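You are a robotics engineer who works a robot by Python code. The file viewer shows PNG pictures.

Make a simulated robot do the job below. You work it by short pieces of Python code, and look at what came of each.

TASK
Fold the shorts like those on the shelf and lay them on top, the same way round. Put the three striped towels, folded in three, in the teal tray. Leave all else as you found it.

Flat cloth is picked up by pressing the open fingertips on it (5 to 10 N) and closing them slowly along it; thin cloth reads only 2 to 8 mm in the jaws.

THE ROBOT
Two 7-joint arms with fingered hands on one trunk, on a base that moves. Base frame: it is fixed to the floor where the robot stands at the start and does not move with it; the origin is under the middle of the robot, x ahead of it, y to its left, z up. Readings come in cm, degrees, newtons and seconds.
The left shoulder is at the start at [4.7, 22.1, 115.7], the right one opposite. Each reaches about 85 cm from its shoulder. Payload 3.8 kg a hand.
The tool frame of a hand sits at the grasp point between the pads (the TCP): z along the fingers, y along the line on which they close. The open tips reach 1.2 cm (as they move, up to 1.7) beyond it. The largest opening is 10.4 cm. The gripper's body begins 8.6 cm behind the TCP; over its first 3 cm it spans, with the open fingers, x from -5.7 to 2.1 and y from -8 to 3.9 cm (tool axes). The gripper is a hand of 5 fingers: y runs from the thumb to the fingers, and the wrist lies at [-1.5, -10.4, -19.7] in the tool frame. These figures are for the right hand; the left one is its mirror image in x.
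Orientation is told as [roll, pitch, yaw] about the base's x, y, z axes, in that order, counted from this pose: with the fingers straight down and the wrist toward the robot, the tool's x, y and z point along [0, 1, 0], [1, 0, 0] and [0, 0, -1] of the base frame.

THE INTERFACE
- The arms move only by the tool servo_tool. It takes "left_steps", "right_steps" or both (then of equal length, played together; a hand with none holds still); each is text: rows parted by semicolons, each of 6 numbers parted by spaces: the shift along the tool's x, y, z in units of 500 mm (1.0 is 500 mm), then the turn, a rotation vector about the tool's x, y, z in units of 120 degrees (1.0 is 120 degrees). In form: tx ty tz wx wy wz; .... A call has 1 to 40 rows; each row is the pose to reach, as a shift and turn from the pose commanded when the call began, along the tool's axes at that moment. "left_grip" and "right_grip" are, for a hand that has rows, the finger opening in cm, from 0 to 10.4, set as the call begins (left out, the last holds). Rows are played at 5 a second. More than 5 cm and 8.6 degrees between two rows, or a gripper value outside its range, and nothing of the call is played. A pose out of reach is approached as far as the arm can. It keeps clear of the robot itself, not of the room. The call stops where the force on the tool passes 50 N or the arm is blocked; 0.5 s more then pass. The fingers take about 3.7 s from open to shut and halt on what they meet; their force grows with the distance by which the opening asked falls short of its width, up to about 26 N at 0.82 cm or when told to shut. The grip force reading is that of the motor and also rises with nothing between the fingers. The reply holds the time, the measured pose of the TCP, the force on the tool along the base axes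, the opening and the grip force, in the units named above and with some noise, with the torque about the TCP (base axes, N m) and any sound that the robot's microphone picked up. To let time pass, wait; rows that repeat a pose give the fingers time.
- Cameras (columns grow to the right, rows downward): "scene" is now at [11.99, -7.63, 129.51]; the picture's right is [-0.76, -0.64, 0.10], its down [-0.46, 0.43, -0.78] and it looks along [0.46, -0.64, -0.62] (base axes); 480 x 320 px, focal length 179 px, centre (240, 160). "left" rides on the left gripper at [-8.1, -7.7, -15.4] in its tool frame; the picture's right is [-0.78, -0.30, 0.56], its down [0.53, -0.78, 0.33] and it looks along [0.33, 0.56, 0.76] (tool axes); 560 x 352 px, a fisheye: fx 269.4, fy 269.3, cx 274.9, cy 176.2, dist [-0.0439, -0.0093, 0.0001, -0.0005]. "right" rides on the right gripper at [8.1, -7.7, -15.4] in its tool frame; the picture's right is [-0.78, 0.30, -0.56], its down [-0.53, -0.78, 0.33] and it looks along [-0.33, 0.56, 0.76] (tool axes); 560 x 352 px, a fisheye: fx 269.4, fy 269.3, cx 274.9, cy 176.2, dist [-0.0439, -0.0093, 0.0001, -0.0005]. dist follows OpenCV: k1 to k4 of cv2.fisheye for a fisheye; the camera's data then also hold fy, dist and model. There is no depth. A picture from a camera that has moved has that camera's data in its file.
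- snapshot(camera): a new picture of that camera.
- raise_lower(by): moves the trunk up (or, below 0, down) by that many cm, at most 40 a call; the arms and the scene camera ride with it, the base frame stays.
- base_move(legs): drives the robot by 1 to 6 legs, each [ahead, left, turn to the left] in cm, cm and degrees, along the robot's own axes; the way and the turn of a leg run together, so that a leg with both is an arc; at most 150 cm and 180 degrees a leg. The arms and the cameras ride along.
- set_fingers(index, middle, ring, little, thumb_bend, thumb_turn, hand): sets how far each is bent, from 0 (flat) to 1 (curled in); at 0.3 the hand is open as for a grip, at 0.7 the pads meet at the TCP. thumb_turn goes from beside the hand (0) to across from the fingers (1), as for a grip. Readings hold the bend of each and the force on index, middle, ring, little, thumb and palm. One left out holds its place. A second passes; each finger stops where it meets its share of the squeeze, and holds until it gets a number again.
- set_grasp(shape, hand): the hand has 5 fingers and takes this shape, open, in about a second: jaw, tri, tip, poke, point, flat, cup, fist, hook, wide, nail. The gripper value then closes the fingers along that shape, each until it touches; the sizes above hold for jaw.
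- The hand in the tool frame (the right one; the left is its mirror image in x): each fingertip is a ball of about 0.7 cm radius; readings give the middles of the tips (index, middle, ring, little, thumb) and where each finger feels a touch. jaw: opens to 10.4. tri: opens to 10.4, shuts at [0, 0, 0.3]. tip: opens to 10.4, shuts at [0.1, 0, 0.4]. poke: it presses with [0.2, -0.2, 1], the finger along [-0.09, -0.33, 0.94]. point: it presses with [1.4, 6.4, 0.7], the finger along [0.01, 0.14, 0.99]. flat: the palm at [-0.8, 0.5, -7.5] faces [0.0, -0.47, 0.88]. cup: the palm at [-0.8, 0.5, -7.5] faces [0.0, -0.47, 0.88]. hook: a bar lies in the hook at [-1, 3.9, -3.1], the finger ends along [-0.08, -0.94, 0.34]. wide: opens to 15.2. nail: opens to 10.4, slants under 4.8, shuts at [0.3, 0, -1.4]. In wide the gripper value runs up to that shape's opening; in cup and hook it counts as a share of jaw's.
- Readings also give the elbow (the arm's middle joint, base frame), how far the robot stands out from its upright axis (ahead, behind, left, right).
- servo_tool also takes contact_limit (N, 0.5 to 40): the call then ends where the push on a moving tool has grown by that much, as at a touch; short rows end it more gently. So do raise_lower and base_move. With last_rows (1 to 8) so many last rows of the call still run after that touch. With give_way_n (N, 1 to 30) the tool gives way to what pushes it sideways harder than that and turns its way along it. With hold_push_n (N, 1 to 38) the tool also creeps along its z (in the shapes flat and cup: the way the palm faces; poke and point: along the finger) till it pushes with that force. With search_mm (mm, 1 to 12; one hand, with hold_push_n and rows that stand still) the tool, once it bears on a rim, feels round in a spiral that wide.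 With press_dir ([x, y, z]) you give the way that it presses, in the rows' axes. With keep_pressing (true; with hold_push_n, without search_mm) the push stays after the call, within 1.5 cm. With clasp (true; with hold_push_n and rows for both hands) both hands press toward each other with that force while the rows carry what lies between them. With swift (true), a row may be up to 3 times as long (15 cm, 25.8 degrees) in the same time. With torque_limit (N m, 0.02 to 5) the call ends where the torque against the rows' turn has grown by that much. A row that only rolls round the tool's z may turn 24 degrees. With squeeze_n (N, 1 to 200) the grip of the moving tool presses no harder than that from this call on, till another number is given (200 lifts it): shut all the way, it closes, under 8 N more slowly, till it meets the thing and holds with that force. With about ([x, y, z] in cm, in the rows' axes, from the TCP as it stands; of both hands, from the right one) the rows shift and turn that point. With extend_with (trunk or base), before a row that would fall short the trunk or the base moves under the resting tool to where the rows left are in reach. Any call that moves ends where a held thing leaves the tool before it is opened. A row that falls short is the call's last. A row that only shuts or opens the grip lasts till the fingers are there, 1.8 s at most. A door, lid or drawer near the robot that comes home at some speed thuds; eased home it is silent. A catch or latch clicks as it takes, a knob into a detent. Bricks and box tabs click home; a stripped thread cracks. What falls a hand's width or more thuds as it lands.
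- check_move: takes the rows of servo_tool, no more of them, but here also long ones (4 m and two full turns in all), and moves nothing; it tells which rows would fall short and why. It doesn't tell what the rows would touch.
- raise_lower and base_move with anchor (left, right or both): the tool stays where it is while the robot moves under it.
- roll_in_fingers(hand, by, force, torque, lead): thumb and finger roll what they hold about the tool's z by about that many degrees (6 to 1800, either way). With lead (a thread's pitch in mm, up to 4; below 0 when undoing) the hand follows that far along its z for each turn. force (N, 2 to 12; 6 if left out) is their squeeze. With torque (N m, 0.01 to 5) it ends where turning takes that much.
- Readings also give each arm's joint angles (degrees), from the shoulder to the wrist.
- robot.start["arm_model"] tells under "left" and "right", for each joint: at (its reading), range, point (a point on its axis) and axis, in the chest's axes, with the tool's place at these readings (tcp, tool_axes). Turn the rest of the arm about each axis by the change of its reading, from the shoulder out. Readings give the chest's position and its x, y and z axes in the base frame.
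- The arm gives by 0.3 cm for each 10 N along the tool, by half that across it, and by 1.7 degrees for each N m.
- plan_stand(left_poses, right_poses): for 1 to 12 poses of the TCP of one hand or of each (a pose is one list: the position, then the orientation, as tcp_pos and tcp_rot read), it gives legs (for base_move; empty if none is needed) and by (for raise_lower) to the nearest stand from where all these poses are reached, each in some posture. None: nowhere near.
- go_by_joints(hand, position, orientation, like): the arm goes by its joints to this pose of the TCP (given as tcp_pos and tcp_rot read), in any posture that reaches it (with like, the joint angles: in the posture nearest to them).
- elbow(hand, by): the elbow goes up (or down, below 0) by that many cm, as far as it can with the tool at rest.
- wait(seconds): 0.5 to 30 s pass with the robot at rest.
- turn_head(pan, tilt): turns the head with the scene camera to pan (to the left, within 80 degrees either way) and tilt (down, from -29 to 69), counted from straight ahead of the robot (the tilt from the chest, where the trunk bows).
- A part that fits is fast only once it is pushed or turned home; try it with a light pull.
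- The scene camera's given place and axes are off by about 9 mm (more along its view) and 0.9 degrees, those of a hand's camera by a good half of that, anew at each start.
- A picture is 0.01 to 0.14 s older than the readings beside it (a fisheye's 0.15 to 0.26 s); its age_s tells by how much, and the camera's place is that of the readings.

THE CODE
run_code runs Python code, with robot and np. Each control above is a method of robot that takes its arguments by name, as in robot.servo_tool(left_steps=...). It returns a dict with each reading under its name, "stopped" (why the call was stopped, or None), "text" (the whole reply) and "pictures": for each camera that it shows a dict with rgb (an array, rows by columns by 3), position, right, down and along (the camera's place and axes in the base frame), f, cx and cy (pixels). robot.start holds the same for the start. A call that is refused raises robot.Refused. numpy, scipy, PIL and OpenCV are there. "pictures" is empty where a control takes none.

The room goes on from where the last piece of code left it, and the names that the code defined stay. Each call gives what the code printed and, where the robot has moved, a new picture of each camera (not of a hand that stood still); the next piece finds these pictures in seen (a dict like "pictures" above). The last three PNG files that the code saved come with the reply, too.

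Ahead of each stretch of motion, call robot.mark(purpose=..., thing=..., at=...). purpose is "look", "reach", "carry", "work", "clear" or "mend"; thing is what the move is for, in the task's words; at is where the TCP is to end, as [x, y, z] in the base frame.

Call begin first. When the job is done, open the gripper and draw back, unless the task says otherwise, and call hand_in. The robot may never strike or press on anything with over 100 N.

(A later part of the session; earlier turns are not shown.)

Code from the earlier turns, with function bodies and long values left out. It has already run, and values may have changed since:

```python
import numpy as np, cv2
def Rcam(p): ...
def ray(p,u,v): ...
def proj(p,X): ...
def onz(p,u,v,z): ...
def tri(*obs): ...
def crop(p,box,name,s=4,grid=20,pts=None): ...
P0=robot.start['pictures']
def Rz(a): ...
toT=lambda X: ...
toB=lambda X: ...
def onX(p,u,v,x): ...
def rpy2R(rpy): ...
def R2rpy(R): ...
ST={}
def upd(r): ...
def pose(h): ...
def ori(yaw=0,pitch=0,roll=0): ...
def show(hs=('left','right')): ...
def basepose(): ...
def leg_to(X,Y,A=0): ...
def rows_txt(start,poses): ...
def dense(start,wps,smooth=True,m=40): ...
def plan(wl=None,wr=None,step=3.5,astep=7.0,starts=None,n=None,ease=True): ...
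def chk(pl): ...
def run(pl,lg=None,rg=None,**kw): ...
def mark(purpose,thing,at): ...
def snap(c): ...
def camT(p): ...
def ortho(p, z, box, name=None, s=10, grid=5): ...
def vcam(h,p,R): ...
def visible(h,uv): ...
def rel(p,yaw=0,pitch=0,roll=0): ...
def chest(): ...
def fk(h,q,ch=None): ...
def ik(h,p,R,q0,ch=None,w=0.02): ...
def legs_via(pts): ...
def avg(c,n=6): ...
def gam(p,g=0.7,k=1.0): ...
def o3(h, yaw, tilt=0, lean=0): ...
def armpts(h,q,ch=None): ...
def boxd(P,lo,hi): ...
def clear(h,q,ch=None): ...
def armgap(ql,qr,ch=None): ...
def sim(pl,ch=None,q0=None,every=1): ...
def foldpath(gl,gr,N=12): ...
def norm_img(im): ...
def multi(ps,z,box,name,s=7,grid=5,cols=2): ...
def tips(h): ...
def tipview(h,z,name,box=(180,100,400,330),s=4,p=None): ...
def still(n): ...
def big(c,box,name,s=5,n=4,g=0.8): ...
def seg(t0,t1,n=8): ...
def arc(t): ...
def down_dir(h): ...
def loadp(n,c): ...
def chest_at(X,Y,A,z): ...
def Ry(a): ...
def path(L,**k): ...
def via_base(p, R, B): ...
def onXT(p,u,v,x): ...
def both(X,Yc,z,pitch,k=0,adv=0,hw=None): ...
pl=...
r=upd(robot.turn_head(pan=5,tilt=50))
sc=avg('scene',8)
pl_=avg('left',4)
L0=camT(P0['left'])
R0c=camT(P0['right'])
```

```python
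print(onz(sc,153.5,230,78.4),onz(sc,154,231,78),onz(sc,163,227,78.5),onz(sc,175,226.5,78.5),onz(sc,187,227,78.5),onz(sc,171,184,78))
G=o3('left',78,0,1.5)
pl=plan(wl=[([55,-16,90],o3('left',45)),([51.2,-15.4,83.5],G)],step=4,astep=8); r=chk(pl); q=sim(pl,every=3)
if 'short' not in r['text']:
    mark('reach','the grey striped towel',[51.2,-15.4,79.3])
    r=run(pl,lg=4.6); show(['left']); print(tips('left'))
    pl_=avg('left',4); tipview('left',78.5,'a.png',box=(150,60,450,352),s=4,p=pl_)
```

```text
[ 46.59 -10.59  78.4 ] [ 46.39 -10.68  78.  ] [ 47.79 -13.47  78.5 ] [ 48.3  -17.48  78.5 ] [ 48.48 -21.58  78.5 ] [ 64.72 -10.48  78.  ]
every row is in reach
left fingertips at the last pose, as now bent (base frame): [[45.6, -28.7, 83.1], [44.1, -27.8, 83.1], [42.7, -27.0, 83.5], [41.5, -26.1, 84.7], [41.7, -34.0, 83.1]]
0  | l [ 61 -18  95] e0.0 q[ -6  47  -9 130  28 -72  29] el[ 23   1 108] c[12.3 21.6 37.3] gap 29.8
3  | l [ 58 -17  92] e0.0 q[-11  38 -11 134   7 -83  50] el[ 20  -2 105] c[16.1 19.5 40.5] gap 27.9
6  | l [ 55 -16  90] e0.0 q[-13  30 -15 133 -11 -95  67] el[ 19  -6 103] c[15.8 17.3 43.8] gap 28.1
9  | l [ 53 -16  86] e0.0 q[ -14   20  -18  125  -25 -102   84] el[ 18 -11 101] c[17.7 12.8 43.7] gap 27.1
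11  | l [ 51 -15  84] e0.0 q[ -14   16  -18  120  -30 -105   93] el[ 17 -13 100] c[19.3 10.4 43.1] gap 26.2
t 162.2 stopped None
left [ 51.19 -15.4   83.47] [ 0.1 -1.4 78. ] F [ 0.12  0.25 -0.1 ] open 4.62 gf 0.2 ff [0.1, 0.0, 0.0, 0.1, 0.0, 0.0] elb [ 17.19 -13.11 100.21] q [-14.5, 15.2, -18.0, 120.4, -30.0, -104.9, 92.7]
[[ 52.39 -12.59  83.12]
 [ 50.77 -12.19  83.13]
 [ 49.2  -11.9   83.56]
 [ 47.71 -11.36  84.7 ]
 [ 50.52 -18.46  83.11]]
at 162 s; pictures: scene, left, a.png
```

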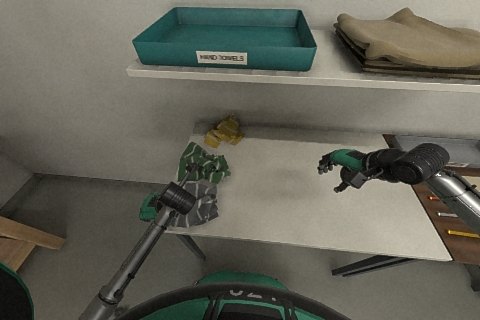

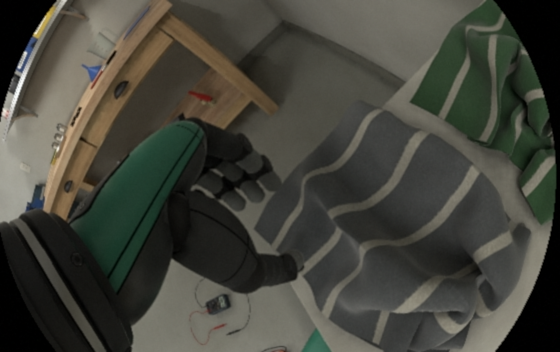

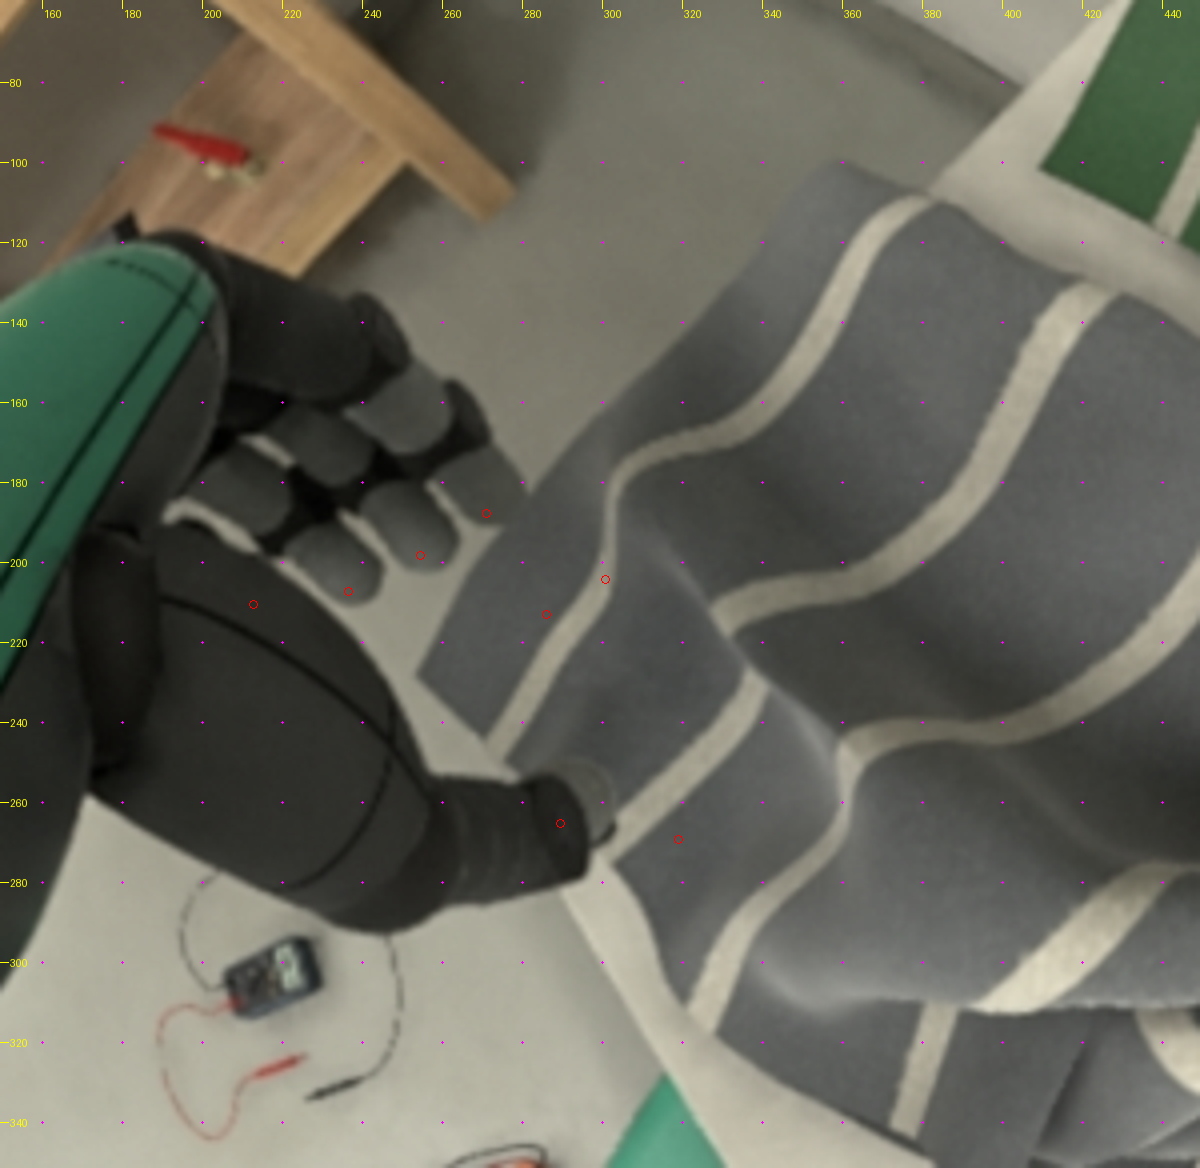

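```python
def pinch(tl=None,tr=None,force=7,nclose=10,thing='',zlo=78.7):
    # tl,tr: (xy, R); go down to a touch, press, close along the cloth
    W={}
    for h,t in (('left',tl),('right',tr)):
        if t is None: W[h]=None; continue
        z0=pose(h)[0][2]; dz=0.3 if h=='right' else 0
        W[h]=[([t[0][0],t[0][1],max(min(z0-0.5,81.0+dz),zlo+1.2)],t[1]),([t[0][0],t[0][1],zlo+dz],t[1])]
    hs=[h for h in W if W[h] is not None]
    mark('reach',thing,W[hs[-1]][-1][0])
    run(plan(wl=W['left'],wr=W['right'],step=0.5,ease=False),contact_limit=4)
    upd(robot.servo_tool(**{h+'_steps':still(3) for h in hs},hold_push_n=force)); show(hs)
    upd(robot.servo_tool(**{h+'_steps':still(nclose) for h in hs},**{h+'_grip':0 for h in hs},hold_push_n=force)); show(hs)
pinch(tl=([50.8,-15.2],G),thing='the grey striped towel')
pl_=big('left',(180,100,420,340),'a.png',4)
```

```text
t 165.7 stopped None
left [ 50.89 -15.14  79.15] [ 0.  -1.1 77.9] F [-0.61  0.53  9.5 ] open 4.57 gf 0.1 ff [0.0, 0.1, 0.0, 0.0, 0.0, 0.1] elb [ 16.68 -13.1  100.38] q [-15.7, 15.3, -18.2, 113.6, -29.4, -98.2, 97.0]
t 170.0 stopped None
left [ 50.86 -15.14  79.15] [ 0.1 -1.5 77.9] F [-0.51  0.25  5.4 ] open 0.0 gf 26.3 ff [0.1, 0.0, 0.0, 0.1, 0.0, 0.1] elb [ 16.7  -13.18 100.33] q [-15.7, 15.2, -18.4, 113.5, -29.8, -98.3, 97.0]
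at 170 s; pictures: scene, left, a.png
```

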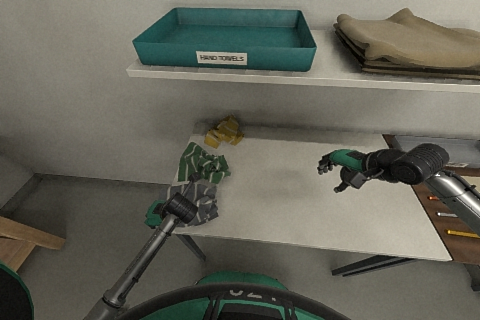

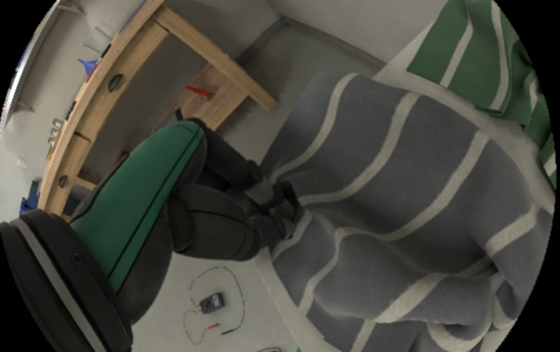

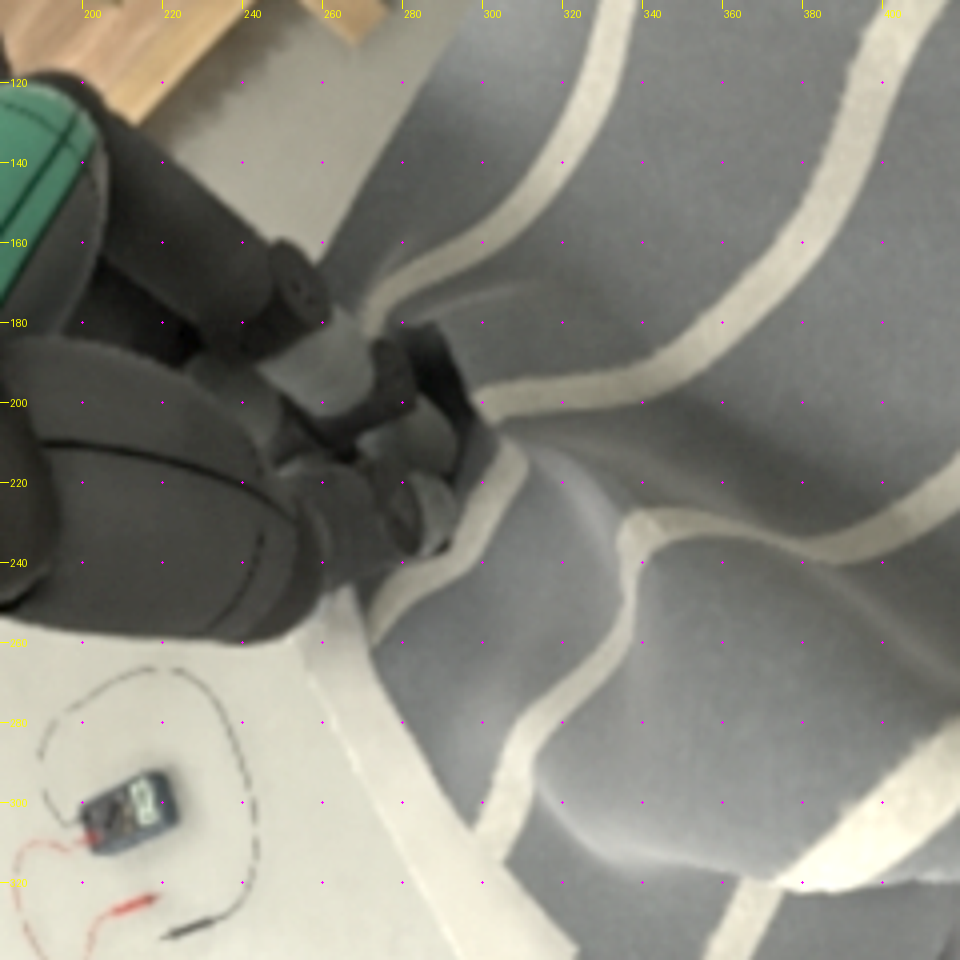

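```python
p,R=pose('left'); mark('carry','the grey striped towel',p+[0.5,-2,6])
r=run(plan(wl=[(p+[0,0,2],R),(p+[0.5,-2,6],R)],step=1.3)); show(['left']); print(ST['left_fingertips'])
pl_=big('left',(180,60,500,352),'a.png',3)
```

```text
t 171.8 stopped None
left [ 51.3  -17.15  84.9 ] [ 0.1 -1.4 77.9] F [-0.07  0.19 -0.3 ] open 0.0 gf 26.0 ff [0.0, 0.1, 0.1, 0.1, 0.0, 0.0] elb [ 17.78 -14.17  99.89] q [-13.1, 13.4, -20.1, 121.7, -32.4, -108.1, 91.7]
[[-0.62, 0.58, 0.54], [1.32, 0.01, 0.38], [2.77, -0.16, 0.09], [4.19, 0.13, -1.19], [-0.18, -0.43, 0.43]]
at 172 s; pictures: scene, left, a.png
```

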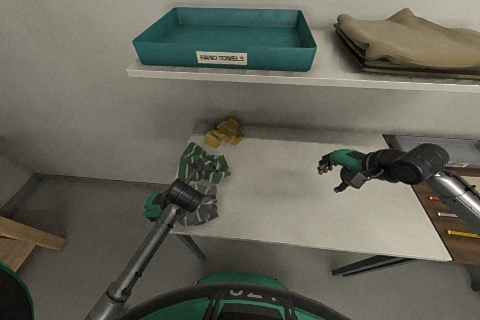

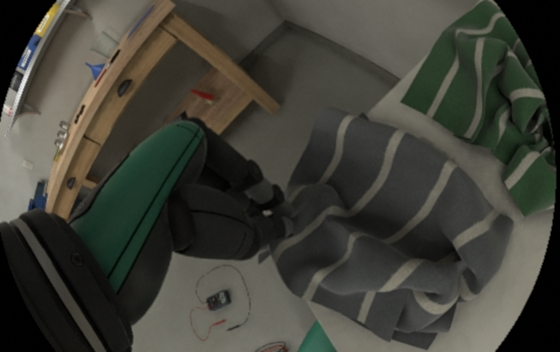

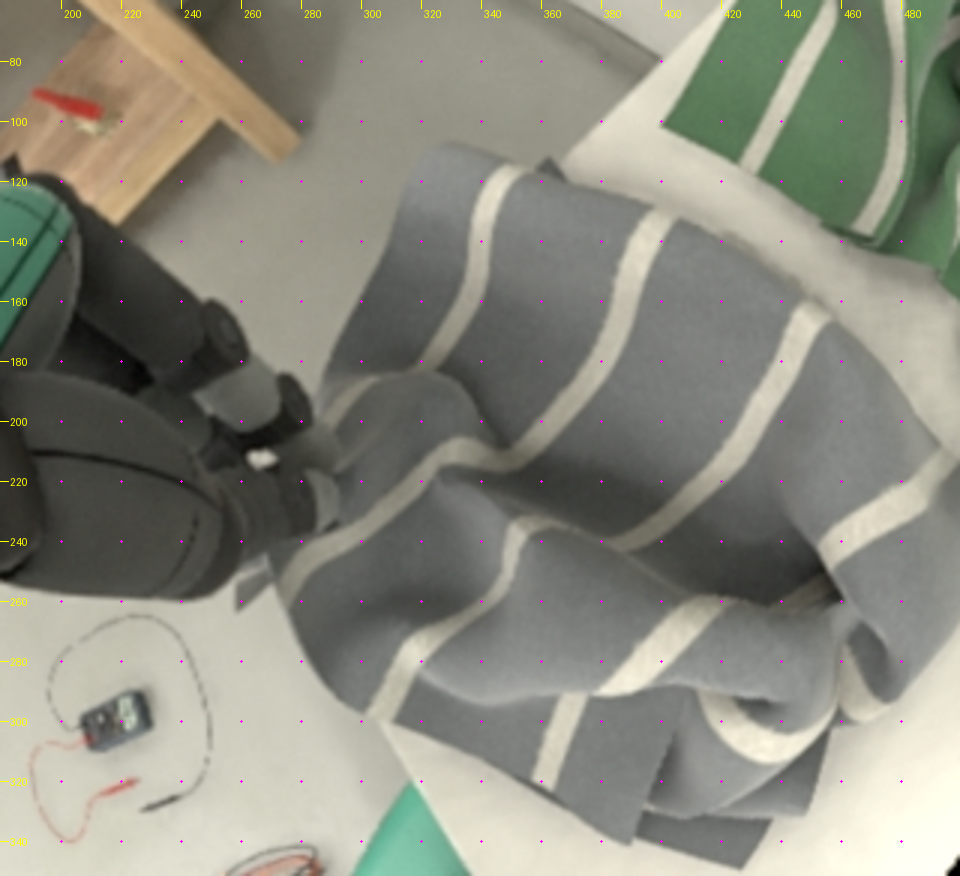

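```python
pl=plan(wl=[([54,-24,97],o3('left',58)),([58,-33,112],Ry(-8)@o3('left',25)),([58,-38,131],Ry(-25)@o3('left',-10))],step=3.0,astep=6); r=chk(pl); q=sim(pl,every=3)
if 'short' not in r['text']:
    mark('carry','the grey striped towel',[58,-38,131])
    r=run(pl); show()
    sc=big('scene',(140,0,340,260),'a.png',5); pr=big('right',(0,0,330,200),'b.png',3)
```

```text
left hand would fall short: row 11, 12, 13, 14, 15, 16, 17, 18, 19 (row 11: the arm would meet the robot's body; short by 3.0 cm and 6.0 degrees; another posture of the arm reaches the last pose; with extend_with the robot looks for a place from which the rows are in reach)
left fingertips at the last pose, as now bent (base frame): [[42.7, -55.7, 130.7], [43.1, -53.8, 130.7], [43.5, -52.3, 131.1], [43.9, -51.0, 132.4], [42.0, -54.8, 130.4]]
0  | l [ 52 -18  86] e0.0 q[ -12   14  -21  123  -32 -109   90] el[ 18 -14 100] c[17.1 13.1 43. ] gap 23.7
3  | l [ 53 -22  93] e0.0 q[  -7    9  -25  131  -37 -115   72] el[ 21 -17  99] c[12.3 20.5 43.4] gap 21.3
6  | l [ 55 -26 101] e0.0 q[  -1   -2  -28  136  -46 -115   50] el[ 24 -23  99] c[11.3 24.3 44.4] gap 18.7
9  | l [ 57 -31 108] e0.0 q[   7  -11  -32  138  -48 -115   32] el[ 28 -27 100] c[10.1 22.9 42.3] gap 16.9
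12  | l [ 58 -34 116] e0.0 q[  16  -20  -34  139  -49 -115   14] el[ 31 -31 103] c[ 7.5 22.8 41.2] gap 19.1
15  | l [ 58 -36 124] e1.2 q[  26  -23  -35  142  -43 -115    2] el[ 36 -33 105] c[ 9.1 23.4 41.2] gap 19.9
18  | l [ 58 -38 131] e2.5 q[  37  -23  -32  142  -32 -115   -4] el[ 40 -33 108] c[13.1 25.1 41.1] gap 20.1
at 172 s; pictures: scene
```

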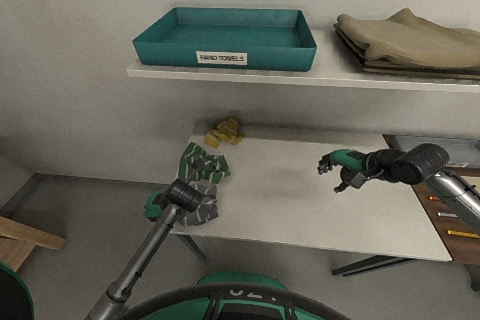

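```python
pl=plan(wl=[([55,-21,94],o3('left',35)),([59,-27,108],Ry(-12)@o3('left',-15)),([60,-31,120],Ry(-22)@o3('left',-30)),([60,-33,131],Ry(-30)@o3('left',-30))],step=3.0,astep=7); r=chk(pl); q=sim(pl,every=3)
if 'short' not in r['text']:
    mark('carry','the grey striped towel',[60,-33,131])
    r=run(pl); show()
    sc=big('scene',(140,0,340,260),'a.png',5); pr=big('right',(0,0,330,200),'b.png',3)
```

```text
left hand would fall short: row 10, 11, 12, 13, 14, 15, 16, 17, 18, 19, 20, 21, 22, 23 (row 10: joint 4 at its end (1 is at the shoulder); short by 0.9 cm and 3.0 degrees; another posture of the arm reaches the last pose; with extend_with the robot looks for a place from which the rows are in reach)
left fingertips at the last pose, as now bent (base frame): [[46.0, -51.7, 130.6], [46.9, -49.9, 130.9], [47.7, -48.8, 131.6], [48.2, -47.8, 133.1], [45.7, -50.5, 130.4]]
0  | l [ 52 -17  86] e0.0 q[ -13   15  -21  123  -32 -108   89] el[ 18 -14 100] c[17.6 12.6 43.2] gap 24.2
3  | l [ 53 -19  90] e0.0 q[ -11   21  -23  132  -24 -105   75] el[ 19 -10 101] c[15.8 16.9 45.2] gap 25.0
6  | l [ 55 -21  94] e0.0 q[  -8   27  -21  138  -13 -101   60] el[ 21  -8 102] c[15.4 21.4 43.8] gap 22.8
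9  | l [ 57 -24 100] e0.3 q[ -2  31 -21 144  -2 -98  46] el[ 24  -6 103] c[12.5 26.2 41.8] gap 21.6
12  | l [ 58 -26 106] e1.3 q[  9  32 -17 144  15 -97  30] el[ 28  -5 104] c[ 7.8 25.4 39.2] gap 22.7
15  | l [ 59 -29 113] e1.4 q[ 24  34 -18 144  31 -98  23] el[ 34  -4 107] c[ 4.8 25.4 38.3] gap 25.2
18  | l [ 60 -31 121] e0.6 q[  41   33  -20  144   40 -102   21] el[ 40  -5 111] c[ 5.7 27.6 38.6] gap 27.3
21  | l [ 60 -33 130] e0.0 q[  58   28  -23  142   40 -109   24] el[ 46  -7 116] c[11.8 32.  39.5] gap 27.8
22  | l [ 60 -33 131] e0.0 q[  61   27  -23  141   41 -110   24] el[ 47  -8 117] c[13.  33.  39.5] gap 27.9
at 172 s; pictures: scene
```

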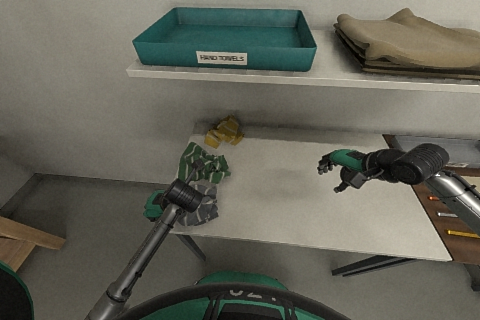

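```python
RH=o3('right',10,-45)
pl=plan(wl=[([55,-24,93],o3('left',35)),([60,-38,106],Ry(-4)@o3('left',-12)),([61,-47,119],Ry(-15)@o3('left',-35)),([61,-49,131],Ry(-28)@o3('left',-35))],
        wr=[([60,-69,96],o3('right',22,-10)),([59,-74,98],o3('right',18,-25)),([58,-77,100],o3('right',14,-38)),([58,-78,101],RH)],step=3.2,astep=7); r=chk(pl); q=sim(pl,every=3)
if 'short' not in r['text']:
    mark('carry','the grey striped towel',[61,-49,131])
    r=run(pl,rg=7); show()
    sc=big('scene',(160,0,380,260),'a.png',4); pr=big('right',(0,0,400,352),'b.png',3)
```

```text
every row is in reach
left fingertips at the last pose, as now bent (base frame): [[41.7, -67.1, 130.5], [42.7, -65.5, 130.9], [43.6, -64.4, 131.6], [44.2, -63.6, 133.2], [41.4, -66.0, 130.3]]
right fingertips at the last pose, as now bent (base frame): [[32.6, -92.5, 101.1], [32.5, -93.7, 99.9], [32.2, -95.1, 99.0], [32.1, -97.0, 98.9], [26.2, -91.9, 100.8]]
0  | l [ 52 -18  86] e0.0 q[ -13   14  -21  123  -32 -108   90] el[ 18 -14 100] c[17.7 12.5 43.2] | r [ 61 -65  95] e0.0 q[ -1  54 -11 126  46 -64  12] el[ 24 -87 111] c[11.2 22.1 37. ] gap 24.6
3  | l [ 53 -21  89] e0.0 q[ -10   20  -26  130  -26 -105   76] el[ 19 -11 100] c[16.2 16.4 45.2] | r [ 60 -67  96] e0.0 q[ -7  56  -3 125  56 -61   9] el[ 23 -88 112] c[11.1 22.4 37.4] gap 27.3
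6  | l [ 55 -25  93] e0.0 q[  -5   23  -28  136  -17 -102   61] el[ 22 -10 101] c[15.8 20.5 43.7] | r [ 60 -69  96] e0.0 q[-13  57   5 122  65 -60   4] el[ 21 -89 112] c[11.1 22.6 37.7] gap 26.8
9  | l [ 57 -31  99] e0.0 q[   7   21  -34  137   -9 -104   47] el[ 28 -11 101] c[12.1 23.3 41.2] | r [ 60 -71  97] e0.0 q[-16  56  13 118  76 -62  -1] el[ 20 -89 112] c[11.  23.1 38.1] gap 25.6
12  | l [ 60 -37 105] e0.0 q[  20   15  -36  134    2 -105   33] el[ 34 -14 102] c[ 7.1 20.9 38.7] | r [ 59 -74  98] e0.0 q[-18  54  18 114  84 -65  -6] el[ 19 -88 112] c[11.1 23.4 38.5] gap 26.3
15  | l [ 60 -42 112] e0.0 q[  34    8  -39  131    9 -109   24] el[ 40 -18 105] c[ 4.6 21.5 37.9] | r [ 59 -75  99] e0.0 q[-18  52  23 109  92 -69  -8] el[ 19 -88 111] c[11.3 23.8 39. ] gap 22.1
18  | l [ 61 -47 120] e0.0 q[  47   -1  -39  126   14 -111   17] el[ 45 -22 109] c[ 4.5 25.5 37.7] | r [ 58 -77 100] e0.0 q[-18  50  26 104  98 -72  -9] el[ 19 -87 111] c[11.5 24.1 39.6] gap 19.6
21  | l [ 61 -49 129] e0.0 q[  60   -6  -39  123   12 -114   16] el[ 48 -25 115] c[11.  31.4 38.3] | r [ 58 -78 101] e0.0 q[-18  49  28 102 102 -74  -7] el[ 19 -87 110] c[11.6 24.1 39.7] gap 19.0
22  | l [ 61 -49 131] e0.0 q[  63   -7  -38  122   12 -114   15] el[ 49 -25 116] c[12.4 32.4 38.4] | r [ 58 -78 101] e0.0 q[-18  49  29 102 102 -74  -7] el[ 19 -87 110] c[11.6 24.2 39.7] gap 19.1
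t 177.1 stopped None
left [ 60.92 -49.1  130.97] [ 17.  -22.7 -38.2] F [0.32 0.   0.1 ] open 0.0 gf 26.2 ff [0.0, 0.1, 0.1, 0.0, 0.1, 0.1] elb [ 51.31 -15.73 125.9 ] q [83.5, 13.0, -53.0, 121.8, 37.9, -103.4, 40.6]
right [ 58.01 -78.05 100.98] [45.   0.2 10.1] F [-0.13  0.06  0.5 ] open 6.97 gf 0.1 ff [0.0, 0.1, 0.0, 0.0, 0.0, 0.0] elb [ 18.45 -87.34 110.81] q [-19.0, 49.9, 28.3, 101.6, 103.4, -72.7, -7.0]
at 179 s; pictures: scene, right, left, a.png, b.png
```

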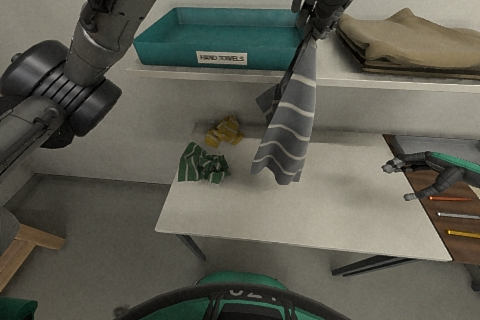

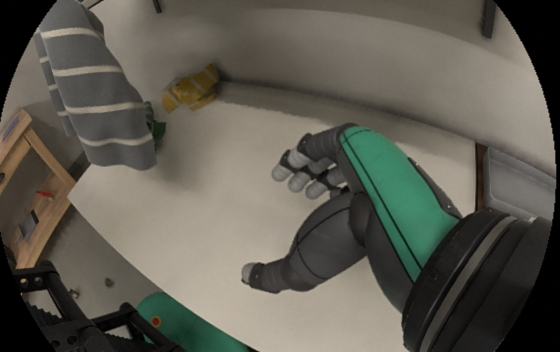

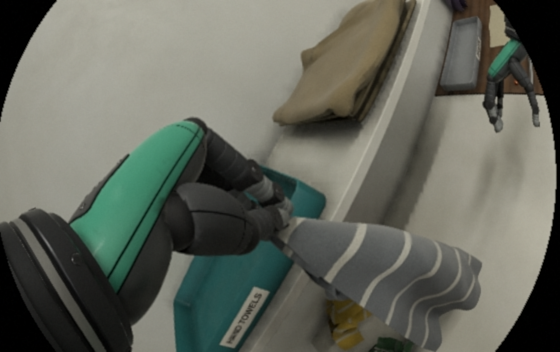

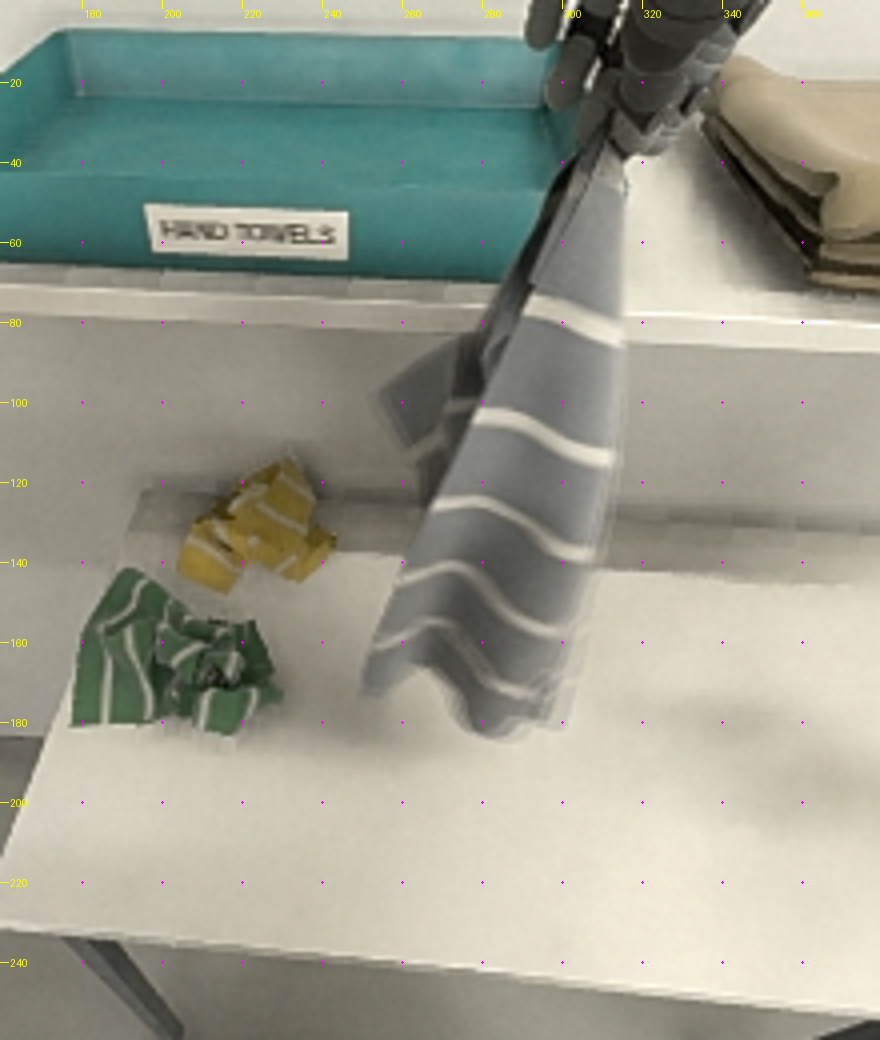

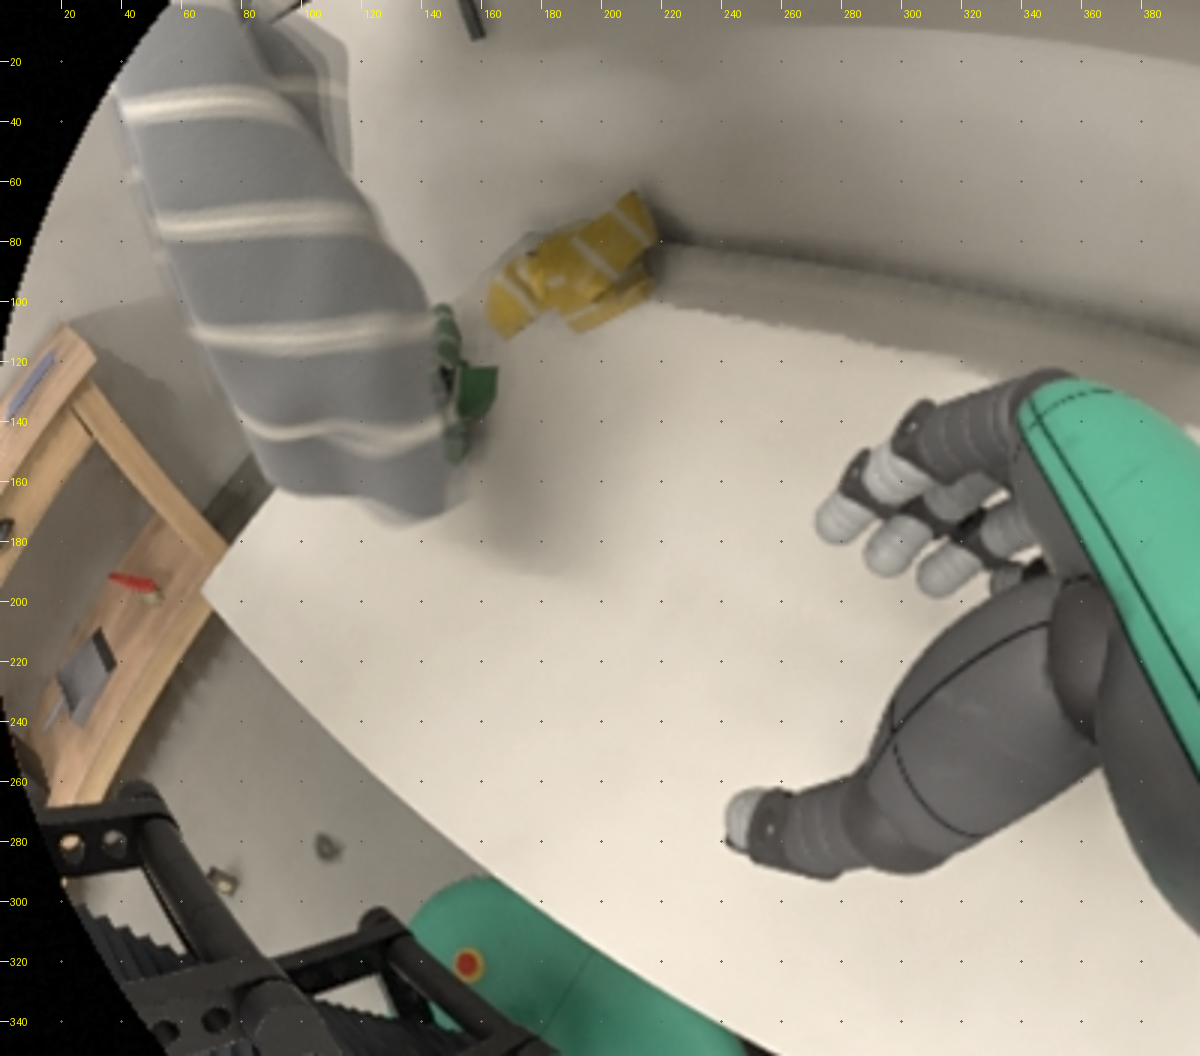

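```python
r=upd(robot.wait(seconds=2))
sc=big('scene',(230,10,340,200),'a.png',6,n=3); pr=big('right',(20,0,220,200),'b.png',5,n=3); pl_=big('left',(240,170,500,352),'c.png',5,n=3)
```

```text
at 185 s; pictures: scene, a.png, b.png, c.png
```

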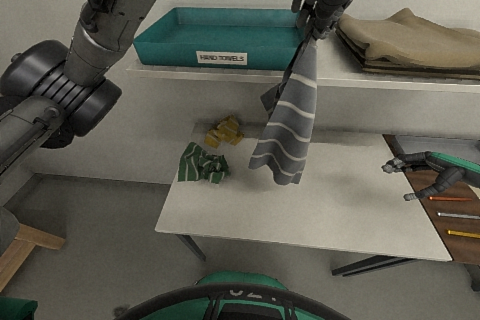

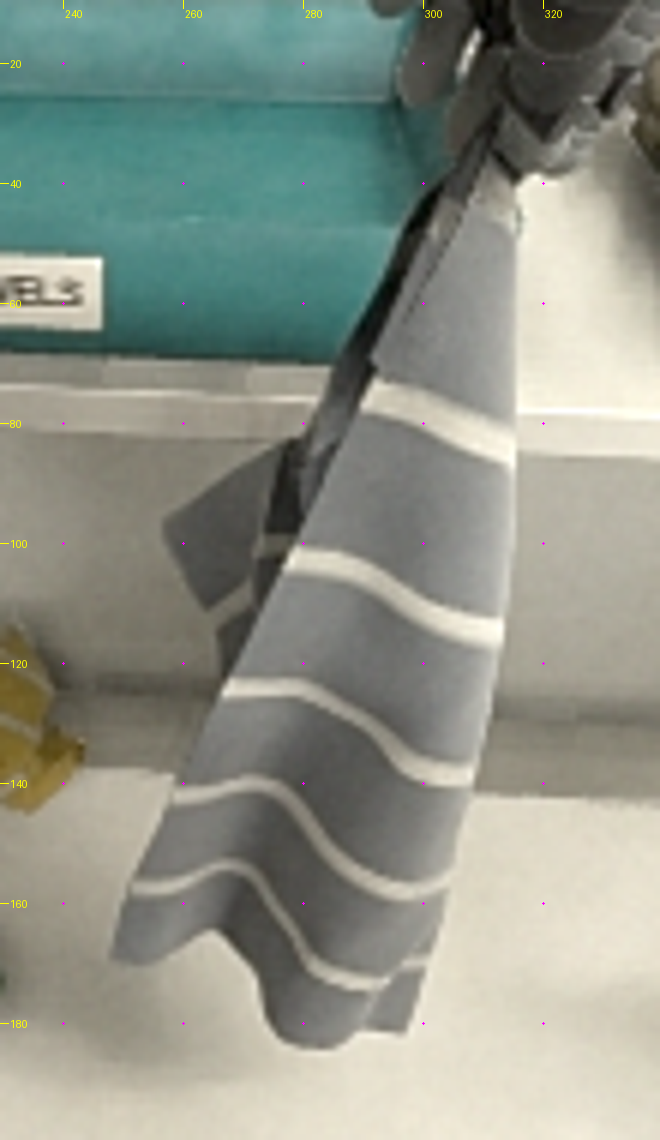

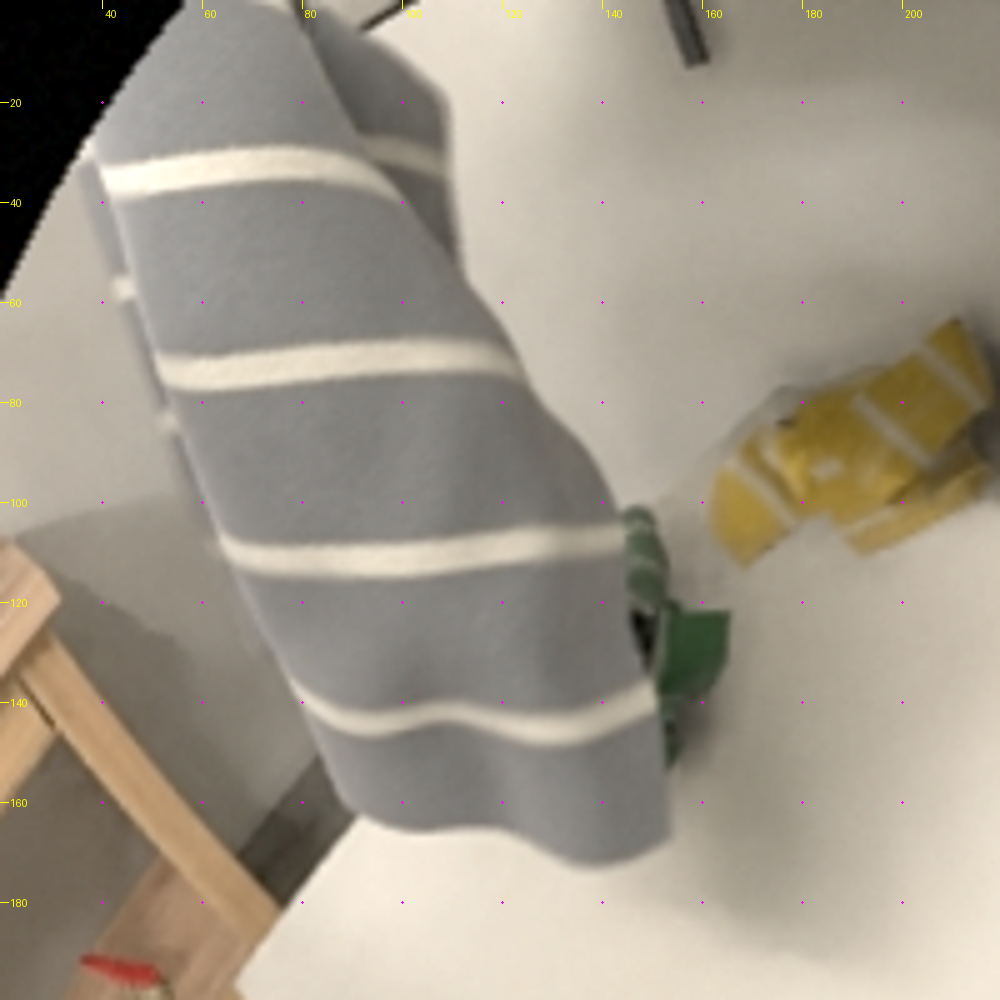

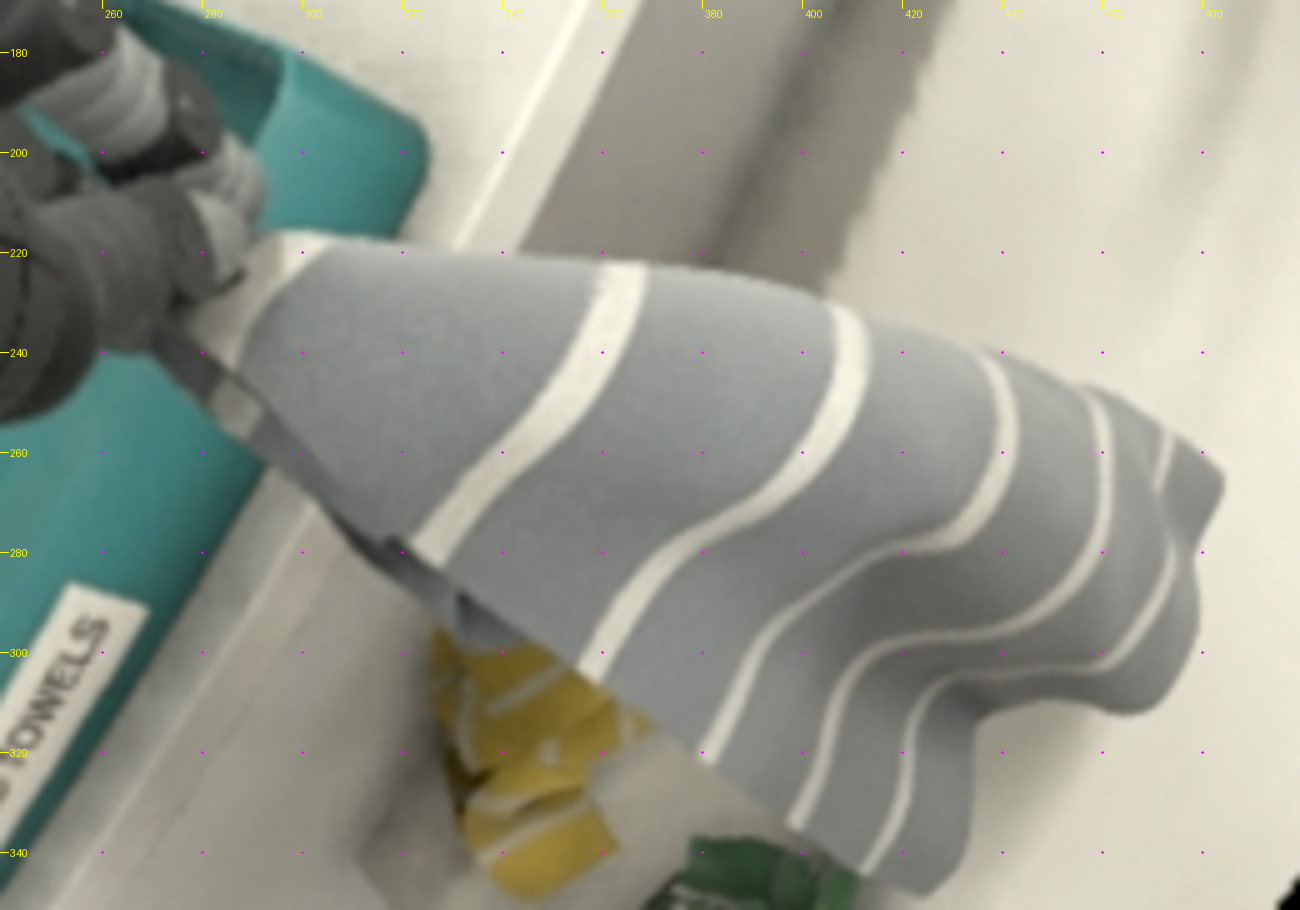

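```python
print('C',tri((sc,248,169),(pl_,425,349)))
print('D',tri((sc,297.5,181.5),(pl_,484,267),(pr,153,167)))
print('B?',tri((sc,256,97),(pl_,331,288)),tri((sc,256,97),(pr,108,19)))
for x in (58,61,64,67): X=onXT(sc,256,97,x); print(X,proj(pr,X),proj(pl_,X),np.linalg.norm(X-pose('left')[0]))
for a,b in (((290,76),(324,280)),((277,103),(357,304)),((267,124),(381,321)),((258,142),(399,334)),((251.5,157.5),(413,343))): print(tri((sc,*a),(pl_,*b)))
```

```text
C (array([ 57.82, -40.98, 101.53]), [0.04, 0.04])
D (array([ 59.98, -55.81,  94.12]), [0.26, 1.38, 1.56])
B? (array([ 71.6, -42.3, 113.5]), [0.67, 0.67]) (array([ 72.56, -41.93, 113.84]), [0.28, 0.28])
[ 58.   -41.7  122.65] [19.1  32.63] [324.2  345.24] 11.500533830698185
[ 61.   -41.73 120.77] [37.39 28.62] [323.58 328.33] 12.561652677763234
[ 64.   -41.77 118.88] [56.07 25.67] [322.97 314.81] 14.436912908160686
[ 67.   -41.81 117.  ] [74.74 23.69] [322.42 303.84] 16.856757913496153
(array([ 59.38, -47.  , 125.72]), [0.12, 0.12])
(array([ 59.33, -45.71, 120.69]), [0.11, 0.11])
(array([ 59.09, -44.44, 115.83]), [0.11, 0.11])
(array([ 58.95, -43.  , 110.6 ]), [0.1, 0.1])
(array([ 58.7 , -41.71, 105.31]), [0.01, 0.01])
at 185 s; pictures: none, as the robot has not moved
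```

```python
p,R=pose('left'); Rn=Rz(np.radians(-85))@R
RH=o3('right',5,-70)
pl=plan(wl=[([56,-46,129],Rz(np.radians(-40))@R),([52,-42,124],Rn)],wr=[([58,-74,103],o3('right',8,-58)),([58,-70,105],RH)],step=3.2,astep=5.5); r=chk(pl); q=sim(pl,every=4)
if 'short' not in r['text']:
    mark('reach','the grey striped towel',[58,-70,105])
    r=run(pl); r=upd(robot.wait(seconds=2.5)); show()
    sc=big('scene',(220,30,420,260),'a.png',5,n=2); pr=big('right',(40,0,360,300),'b.png',4,n=2); pl_=big('left',(220,100,540,352),'c.png',4,n=2)
```

```text
every row is in reach
left fingertips at the last pose, as now bent (base frame): [[34.4, -56.7, 123.7], [36.4, -57.4, 124.0], [37.5, -58.4, 124.7], [38.4, -59.0, 126.2], [35.3, -56.7, 123.9]]
right fingertips at the last pose, as now bent (base frame): [[36.1, -85.5, 105.5], [36.1, -86.1, 103.9], [36.0, -87.0, 102.4], [35.6, -88.8, 101.4], [27.9, -83.7, 104.9]]
0  | l [ 61 -49 131] e0.0 q[  82   14  -52  123   39 -101   39] el[ 51 -15 125] c[12.4 41.4 38.8] | r [ 58 -78 101] e0.0 q[-19  50  28 102 104 -73  -7] el[ 18 -87 111] c[11.6 24.1 39.7] gap 19.0
4  | l [ 58 -47 130] e0.0 q[ 72  23 -42 130  55 -88  21] el[ 49 -10 121] c[13.2 37.2 41.3] | r [ 58 -76 102] e0.0 q[-18  47  27 103 107 -72  -3] el[ 18 -87 110] c[11.5 24.2 39.8] gap 22.2
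8  | l [ 56 -46 128] e0.0 q[ 62  28 -32 130  75 -79  -3] el[ 47  -8 117] c[13.9 33.5 43.6] | r [ 58 -74 103] e0.0 q[-18  45  27 104 110 -71   0] el[ 18 -86 109] c[11.5 24.3 39.8] gap 27.6
12  | l [ 54 -44 126] e0.0 q[ 54  28 -26 125  95 -81 -28] el[ 45  -7 114] c[14.1 30.4 44.8] | r [ 58 -72 104] e0.0 q[-19  42  26 106 111 -70   3] el[ 18 -85 108] c[11.6 24.3 39.9] gap 28.0
16  | l [ 52 -42 124] e0.0 q[ 51  26 -25 118 108 -90 -46] el[ 45  -8 113] c[13.2 29.  40. ] | r [ 58 -70 105] e0.0 q[-19  39  26 108 113 -68   5] el[ 17 -84 107] c[11.7 24.3 39.9] gap 27.6
t 191.5 stopped None
left [ 52.06 -41.88 124.  ] [  17.   -22.2 -123.1] F [ 0.47  0.16 -0.3 ] open 0.0 gf 26.0 ff [0.0, 0.0, 0.0, 0.1, 0.1, 0.0] elb [ 44.45  -7.4  113.6 ] q [52.1, 28.0, -26.0, 118.5, 109.5, -88.7, -46.2]
right [ 58.02 -70.03 105.01] [69.9 -0.3  4.9] F [-0.35 -0.22  0.4 ] open 6.97 gf 0.1 ff [0.1, 0.0, 0.0, 0.0, 0.1, 0.0] elb [ 16.98 -83.74 107.18] q [-19.3, 39.6, 25.7, 108.0, 113.0, -67.4, 4.7]
at 192 s; pictures: scene, right, left, a.png, b.png, c.png
```

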